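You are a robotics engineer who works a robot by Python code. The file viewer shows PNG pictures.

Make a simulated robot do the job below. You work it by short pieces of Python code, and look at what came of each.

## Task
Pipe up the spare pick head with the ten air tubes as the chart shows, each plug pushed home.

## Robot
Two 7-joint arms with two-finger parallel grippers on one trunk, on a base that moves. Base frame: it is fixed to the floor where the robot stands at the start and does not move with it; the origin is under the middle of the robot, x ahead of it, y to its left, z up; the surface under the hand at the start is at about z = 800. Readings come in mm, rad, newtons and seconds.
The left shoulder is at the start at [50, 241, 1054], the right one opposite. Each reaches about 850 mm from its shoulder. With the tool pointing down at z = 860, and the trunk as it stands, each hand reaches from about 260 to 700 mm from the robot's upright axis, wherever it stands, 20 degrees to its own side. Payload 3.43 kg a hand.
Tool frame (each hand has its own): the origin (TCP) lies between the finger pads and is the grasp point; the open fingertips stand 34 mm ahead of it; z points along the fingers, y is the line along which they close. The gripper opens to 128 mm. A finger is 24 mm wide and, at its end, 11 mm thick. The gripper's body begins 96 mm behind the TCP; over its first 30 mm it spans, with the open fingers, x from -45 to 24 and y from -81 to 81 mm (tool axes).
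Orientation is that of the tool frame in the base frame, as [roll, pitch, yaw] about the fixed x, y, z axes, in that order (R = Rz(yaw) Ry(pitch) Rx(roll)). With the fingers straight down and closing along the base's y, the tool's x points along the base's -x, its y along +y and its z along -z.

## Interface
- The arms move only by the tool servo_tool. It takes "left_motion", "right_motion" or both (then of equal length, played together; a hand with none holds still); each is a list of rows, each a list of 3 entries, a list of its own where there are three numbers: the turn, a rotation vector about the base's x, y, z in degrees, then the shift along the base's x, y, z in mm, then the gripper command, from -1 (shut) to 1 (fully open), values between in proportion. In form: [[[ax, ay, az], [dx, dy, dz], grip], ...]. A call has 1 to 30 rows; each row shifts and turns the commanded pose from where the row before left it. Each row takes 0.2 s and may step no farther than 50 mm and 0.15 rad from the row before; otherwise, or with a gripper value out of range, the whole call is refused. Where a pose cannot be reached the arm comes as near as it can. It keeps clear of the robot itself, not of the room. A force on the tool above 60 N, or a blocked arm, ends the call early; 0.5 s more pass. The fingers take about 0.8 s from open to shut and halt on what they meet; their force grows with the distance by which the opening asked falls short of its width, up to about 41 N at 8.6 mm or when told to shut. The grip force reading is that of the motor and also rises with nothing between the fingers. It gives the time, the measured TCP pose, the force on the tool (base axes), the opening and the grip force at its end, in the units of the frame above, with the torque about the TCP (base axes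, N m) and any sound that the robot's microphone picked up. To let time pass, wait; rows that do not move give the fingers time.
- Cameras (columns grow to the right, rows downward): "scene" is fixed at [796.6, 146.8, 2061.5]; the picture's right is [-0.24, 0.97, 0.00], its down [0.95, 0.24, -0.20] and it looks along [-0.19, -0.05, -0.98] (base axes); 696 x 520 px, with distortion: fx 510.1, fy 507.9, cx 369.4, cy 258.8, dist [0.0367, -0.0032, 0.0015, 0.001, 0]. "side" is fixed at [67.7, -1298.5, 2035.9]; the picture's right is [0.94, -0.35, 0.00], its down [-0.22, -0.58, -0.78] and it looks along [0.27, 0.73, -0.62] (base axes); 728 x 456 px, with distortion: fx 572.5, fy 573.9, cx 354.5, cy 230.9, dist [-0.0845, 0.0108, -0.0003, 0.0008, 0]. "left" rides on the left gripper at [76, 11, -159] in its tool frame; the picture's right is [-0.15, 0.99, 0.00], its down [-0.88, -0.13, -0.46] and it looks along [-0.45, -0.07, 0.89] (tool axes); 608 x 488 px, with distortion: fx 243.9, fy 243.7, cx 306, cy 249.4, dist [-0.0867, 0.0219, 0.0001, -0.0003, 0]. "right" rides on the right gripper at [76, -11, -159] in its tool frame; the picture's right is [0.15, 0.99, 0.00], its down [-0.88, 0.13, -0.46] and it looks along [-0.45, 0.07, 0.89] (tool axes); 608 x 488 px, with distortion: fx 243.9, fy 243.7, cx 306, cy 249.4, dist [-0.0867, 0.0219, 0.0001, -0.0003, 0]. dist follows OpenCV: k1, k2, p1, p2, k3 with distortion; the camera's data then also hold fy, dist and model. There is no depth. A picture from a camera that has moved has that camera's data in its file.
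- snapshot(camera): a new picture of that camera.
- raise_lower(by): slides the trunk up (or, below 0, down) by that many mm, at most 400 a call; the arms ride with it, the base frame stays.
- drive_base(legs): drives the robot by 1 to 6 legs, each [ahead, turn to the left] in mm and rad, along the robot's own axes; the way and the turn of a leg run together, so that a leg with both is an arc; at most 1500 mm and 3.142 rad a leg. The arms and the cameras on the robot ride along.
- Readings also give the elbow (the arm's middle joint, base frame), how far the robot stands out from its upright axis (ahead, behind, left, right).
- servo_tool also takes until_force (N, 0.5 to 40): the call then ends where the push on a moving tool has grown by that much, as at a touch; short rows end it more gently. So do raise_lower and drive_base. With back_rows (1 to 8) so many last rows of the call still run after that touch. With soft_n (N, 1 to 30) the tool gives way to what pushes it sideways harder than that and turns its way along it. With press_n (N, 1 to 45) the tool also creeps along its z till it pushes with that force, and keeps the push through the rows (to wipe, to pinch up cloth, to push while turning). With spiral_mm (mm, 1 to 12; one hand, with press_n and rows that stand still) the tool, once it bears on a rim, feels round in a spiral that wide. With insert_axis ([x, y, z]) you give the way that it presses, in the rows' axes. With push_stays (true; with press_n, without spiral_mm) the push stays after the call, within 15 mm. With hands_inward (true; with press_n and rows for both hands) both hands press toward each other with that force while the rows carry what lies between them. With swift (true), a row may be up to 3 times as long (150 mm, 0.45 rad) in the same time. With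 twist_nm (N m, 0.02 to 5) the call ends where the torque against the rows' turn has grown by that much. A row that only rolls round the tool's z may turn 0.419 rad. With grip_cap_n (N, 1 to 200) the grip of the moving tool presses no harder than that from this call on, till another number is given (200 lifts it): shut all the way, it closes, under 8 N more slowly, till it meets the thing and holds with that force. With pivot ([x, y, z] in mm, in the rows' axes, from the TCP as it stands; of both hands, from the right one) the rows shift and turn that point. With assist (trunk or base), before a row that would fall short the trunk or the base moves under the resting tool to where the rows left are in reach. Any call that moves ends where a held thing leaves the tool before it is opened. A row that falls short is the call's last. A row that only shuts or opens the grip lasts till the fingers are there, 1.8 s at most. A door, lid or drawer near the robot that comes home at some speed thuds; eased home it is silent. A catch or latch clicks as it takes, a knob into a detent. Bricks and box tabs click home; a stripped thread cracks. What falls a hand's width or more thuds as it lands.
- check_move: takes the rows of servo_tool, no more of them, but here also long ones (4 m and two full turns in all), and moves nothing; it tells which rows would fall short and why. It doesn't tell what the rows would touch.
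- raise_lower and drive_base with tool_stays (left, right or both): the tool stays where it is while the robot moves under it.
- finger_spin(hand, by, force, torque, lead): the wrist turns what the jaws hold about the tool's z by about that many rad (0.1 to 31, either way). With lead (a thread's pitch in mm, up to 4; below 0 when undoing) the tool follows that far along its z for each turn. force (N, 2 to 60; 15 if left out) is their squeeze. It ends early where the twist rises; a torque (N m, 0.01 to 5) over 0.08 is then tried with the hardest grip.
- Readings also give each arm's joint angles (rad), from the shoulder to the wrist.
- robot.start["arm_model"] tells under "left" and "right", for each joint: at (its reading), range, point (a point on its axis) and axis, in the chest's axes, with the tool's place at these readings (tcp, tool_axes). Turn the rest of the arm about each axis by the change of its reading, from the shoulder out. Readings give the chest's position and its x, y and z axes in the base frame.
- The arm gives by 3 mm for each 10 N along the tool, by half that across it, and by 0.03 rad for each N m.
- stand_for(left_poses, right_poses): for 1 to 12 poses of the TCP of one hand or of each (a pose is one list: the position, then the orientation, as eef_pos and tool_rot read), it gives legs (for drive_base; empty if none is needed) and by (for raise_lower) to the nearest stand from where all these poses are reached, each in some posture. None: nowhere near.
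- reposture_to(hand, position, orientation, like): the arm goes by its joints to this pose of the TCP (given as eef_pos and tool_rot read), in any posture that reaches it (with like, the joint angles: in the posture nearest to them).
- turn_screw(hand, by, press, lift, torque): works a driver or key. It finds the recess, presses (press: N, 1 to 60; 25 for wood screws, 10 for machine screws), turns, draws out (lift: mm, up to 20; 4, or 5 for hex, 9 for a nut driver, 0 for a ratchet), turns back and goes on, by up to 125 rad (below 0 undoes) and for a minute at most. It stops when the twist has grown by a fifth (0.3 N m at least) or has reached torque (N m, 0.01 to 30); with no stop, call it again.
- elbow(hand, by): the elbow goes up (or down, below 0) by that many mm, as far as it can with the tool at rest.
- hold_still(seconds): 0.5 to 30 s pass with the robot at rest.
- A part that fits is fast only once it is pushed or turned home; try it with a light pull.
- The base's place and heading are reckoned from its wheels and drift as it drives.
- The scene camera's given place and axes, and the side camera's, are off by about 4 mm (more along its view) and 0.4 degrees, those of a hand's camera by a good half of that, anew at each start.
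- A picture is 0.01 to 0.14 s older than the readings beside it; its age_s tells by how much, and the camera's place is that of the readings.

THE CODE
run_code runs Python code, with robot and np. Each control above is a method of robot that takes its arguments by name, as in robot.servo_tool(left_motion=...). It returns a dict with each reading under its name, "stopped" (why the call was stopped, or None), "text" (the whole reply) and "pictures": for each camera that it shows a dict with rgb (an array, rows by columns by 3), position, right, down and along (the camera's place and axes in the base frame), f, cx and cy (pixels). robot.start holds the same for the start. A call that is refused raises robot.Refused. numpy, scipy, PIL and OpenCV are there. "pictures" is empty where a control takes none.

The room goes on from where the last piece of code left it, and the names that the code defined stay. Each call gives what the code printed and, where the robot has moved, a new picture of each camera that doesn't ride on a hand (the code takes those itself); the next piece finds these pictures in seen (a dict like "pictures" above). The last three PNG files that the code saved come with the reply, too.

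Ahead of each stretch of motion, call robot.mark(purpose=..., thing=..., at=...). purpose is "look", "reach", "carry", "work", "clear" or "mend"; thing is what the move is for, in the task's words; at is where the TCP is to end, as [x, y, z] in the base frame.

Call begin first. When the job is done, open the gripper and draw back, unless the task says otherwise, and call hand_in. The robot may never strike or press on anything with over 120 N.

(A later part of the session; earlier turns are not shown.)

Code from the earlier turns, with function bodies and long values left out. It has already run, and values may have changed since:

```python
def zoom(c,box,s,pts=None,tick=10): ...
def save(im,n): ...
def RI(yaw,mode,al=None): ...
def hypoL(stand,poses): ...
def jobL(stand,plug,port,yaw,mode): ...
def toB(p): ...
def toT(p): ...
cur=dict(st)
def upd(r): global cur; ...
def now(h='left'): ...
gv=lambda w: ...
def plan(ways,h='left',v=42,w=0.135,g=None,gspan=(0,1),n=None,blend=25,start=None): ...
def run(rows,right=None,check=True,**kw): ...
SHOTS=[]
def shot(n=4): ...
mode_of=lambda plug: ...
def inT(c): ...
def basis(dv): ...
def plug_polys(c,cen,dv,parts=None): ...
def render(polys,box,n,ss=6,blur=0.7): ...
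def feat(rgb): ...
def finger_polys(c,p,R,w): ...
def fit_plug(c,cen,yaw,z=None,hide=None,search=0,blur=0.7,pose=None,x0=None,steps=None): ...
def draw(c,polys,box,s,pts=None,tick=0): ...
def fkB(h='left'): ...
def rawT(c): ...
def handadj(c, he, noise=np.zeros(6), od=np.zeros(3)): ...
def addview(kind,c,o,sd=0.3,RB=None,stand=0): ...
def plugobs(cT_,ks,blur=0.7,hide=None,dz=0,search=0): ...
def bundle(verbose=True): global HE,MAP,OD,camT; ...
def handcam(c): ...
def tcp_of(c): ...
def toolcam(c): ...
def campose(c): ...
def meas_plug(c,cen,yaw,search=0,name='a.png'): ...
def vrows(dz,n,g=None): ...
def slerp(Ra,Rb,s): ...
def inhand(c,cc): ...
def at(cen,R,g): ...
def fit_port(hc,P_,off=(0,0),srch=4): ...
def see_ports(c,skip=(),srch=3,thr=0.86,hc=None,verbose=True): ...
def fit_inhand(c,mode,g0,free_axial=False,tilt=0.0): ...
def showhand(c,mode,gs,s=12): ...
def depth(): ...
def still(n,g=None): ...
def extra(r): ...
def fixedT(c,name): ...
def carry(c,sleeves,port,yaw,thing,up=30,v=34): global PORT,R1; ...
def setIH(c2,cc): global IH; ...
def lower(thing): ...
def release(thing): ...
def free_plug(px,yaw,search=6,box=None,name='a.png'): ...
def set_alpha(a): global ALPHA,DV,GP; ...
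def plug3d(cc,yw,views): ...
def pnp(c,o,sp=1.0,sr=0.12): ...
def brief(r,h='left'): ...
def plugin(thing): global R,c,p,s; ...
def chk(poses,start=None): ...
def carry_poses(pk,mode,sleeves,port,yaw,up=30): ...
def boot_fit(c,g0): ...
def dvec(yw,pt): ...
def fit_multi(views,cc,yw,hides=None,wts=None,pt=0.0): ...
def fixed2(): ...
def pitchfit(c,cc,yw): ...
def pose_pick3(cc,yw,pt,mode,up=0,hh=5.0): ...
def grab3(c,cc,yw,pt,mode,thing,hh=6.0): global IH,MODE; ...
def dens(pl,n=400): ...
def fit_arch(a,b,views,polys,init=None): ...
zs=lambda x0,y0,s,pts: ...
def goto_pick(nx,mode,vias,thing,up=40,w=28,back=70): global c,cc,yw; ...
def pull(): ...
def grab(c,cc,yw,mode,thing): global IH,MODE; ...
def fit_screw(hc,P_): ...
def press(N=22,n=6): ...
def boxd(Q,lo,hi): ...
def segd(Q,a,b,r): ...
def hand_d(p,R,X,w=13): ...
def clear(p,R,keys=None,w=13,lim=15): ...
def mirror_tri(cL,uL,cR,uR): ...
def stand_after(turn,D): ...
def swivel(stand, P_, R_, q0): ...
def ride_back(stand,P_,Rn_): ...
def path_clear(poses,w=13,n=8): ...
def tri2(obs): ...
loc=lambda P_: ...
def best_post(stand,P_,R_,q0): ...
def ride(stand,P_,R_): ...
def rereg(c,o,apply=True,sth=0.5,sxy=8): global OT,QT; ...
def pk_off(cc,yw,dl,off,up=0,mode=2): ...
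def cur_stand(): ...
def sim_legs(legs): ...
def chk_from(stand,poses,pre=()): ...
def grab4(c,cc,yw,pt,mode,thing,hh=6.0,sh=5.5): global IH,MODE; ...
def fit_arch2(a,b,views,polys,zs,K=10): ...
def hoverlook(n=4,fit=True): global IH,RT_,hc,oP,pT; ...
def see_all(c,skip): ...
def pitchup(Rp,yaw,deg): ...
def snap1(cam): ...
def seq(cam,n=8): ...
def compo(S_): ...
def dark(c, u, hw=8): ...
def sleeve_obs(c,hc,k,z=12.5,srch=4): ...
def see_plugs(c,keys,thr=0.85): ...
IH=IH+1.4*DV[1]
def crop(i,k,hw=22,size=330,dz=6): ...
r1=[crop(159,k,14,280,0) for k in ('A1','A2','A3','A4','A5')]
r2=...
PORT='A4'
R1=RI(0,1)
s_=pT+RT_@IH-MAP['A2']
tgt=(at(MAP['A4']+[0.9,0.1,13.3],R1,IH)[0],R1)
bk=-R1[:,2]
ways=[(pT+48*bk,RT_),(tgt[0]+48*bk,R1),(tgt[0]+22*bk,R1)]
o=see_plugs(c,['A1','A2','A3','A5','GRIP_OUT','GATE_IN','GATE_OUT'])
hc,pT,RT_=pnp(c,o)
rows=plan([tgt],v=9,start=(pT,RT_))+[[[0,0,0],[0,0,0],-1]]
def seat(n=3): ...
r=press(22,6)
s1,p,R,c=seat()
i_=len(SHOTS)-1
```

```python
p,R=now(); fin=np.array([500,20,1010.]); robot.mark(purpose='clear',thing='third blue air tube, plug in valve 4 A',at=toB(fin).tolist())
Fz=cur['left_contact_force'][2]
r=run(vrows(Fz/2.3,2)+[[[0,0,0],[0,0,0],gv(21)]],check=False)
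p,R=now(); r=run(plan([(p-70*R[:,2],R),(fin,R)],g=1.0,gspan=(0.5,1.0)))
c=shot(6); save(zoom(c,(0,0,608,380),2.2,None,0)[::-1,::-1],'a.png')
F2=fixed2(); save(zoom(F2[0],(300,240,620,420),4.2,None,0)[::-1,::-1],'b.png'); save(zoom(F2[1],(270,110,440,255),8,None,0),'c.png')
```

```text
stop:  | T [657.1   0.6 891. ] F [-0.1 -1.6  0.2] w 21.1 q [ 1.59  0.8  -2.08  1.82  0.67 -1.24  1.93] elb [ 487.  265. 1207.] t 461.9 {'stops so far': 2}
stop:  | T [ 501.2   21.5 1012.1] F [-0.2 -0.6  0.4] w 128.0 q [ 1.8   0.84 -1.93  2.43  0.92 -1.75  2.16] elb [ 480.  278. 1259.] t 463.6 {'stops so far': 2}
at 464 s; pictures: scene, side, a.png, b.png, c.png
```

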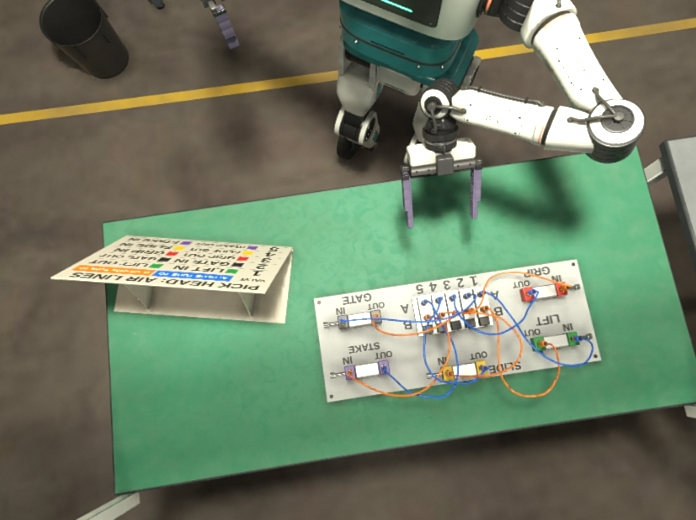

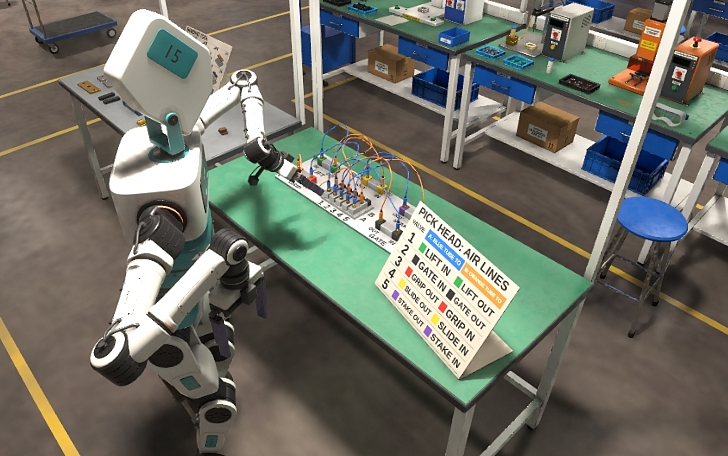

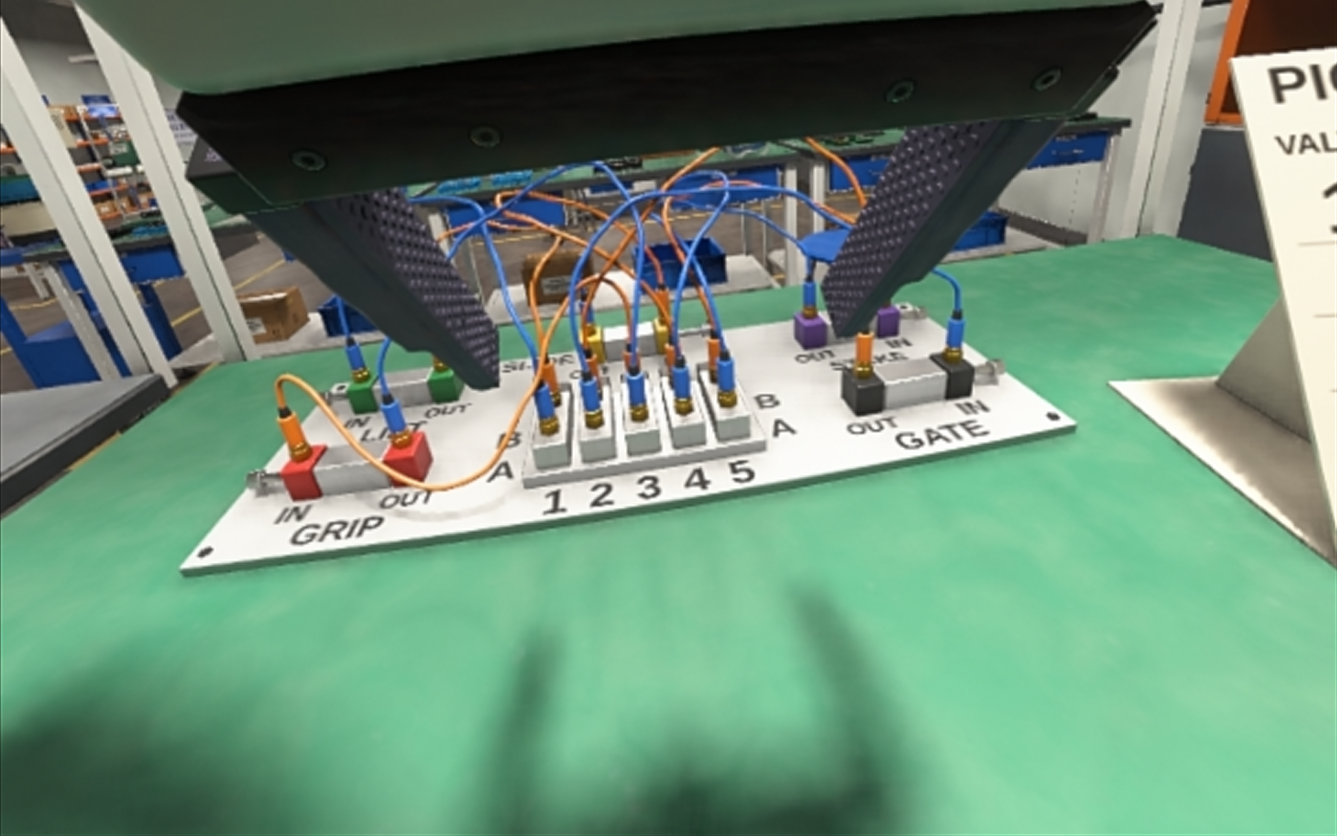

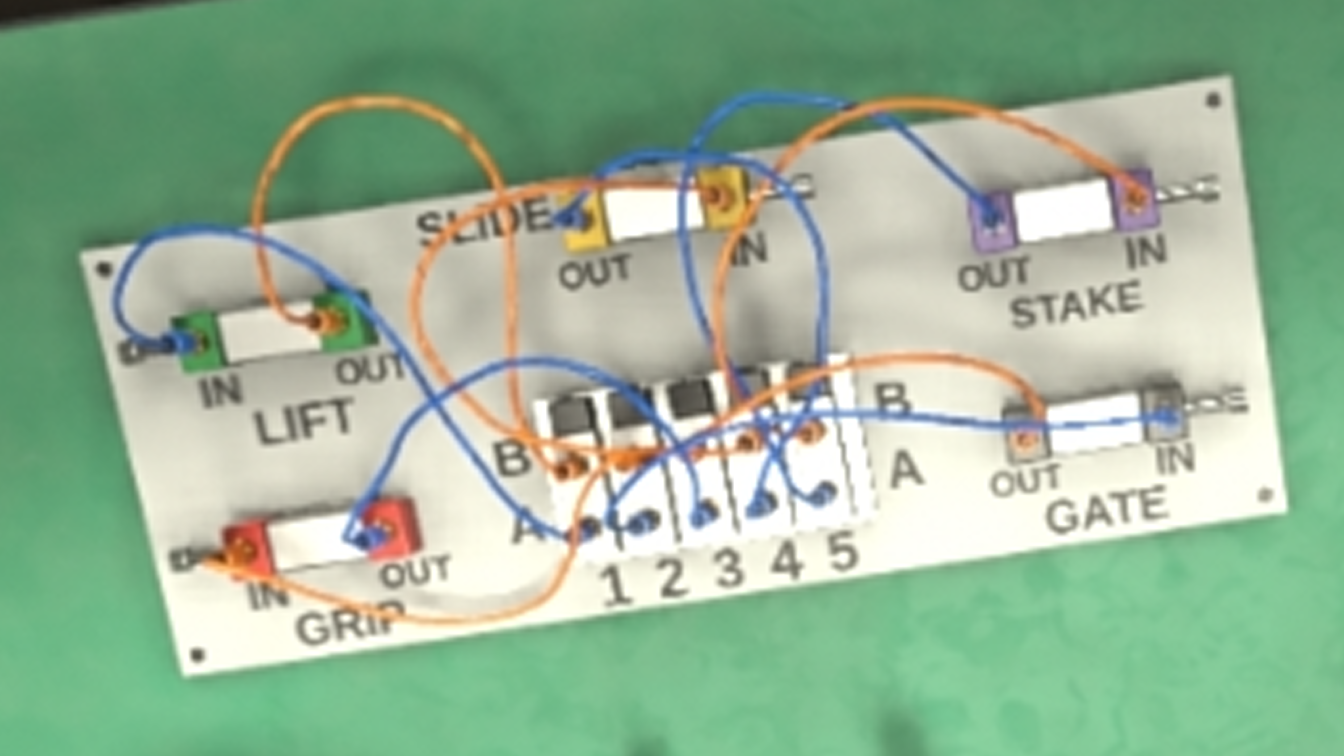

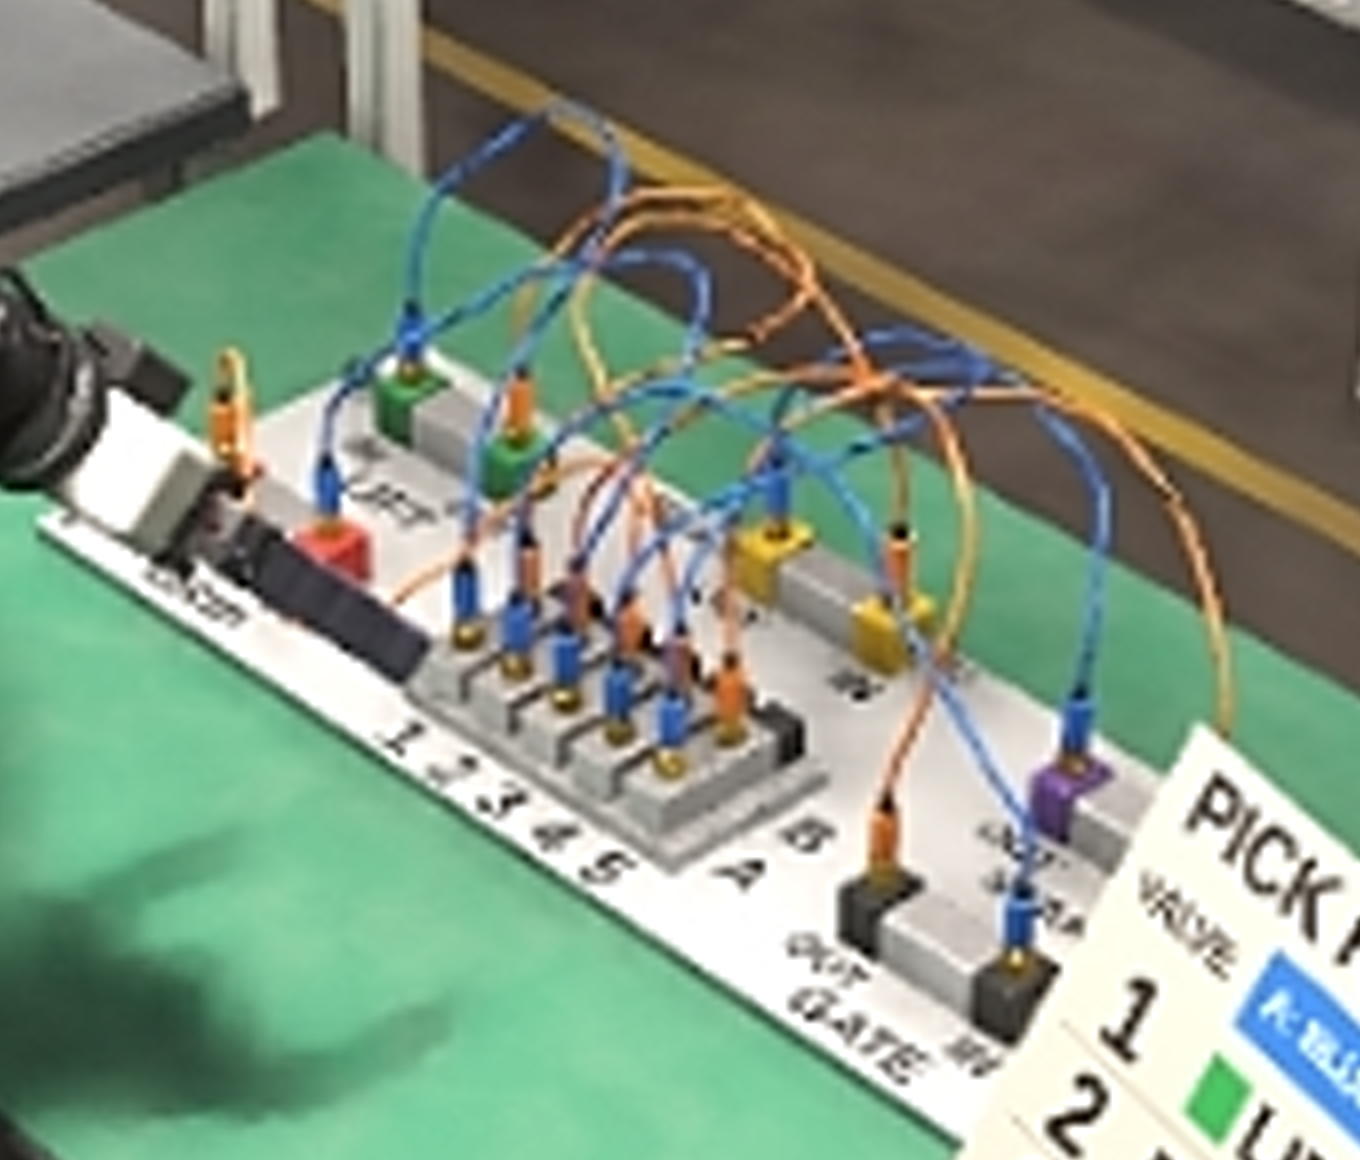

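Request:
hand_in()

```text
Handed in.
```

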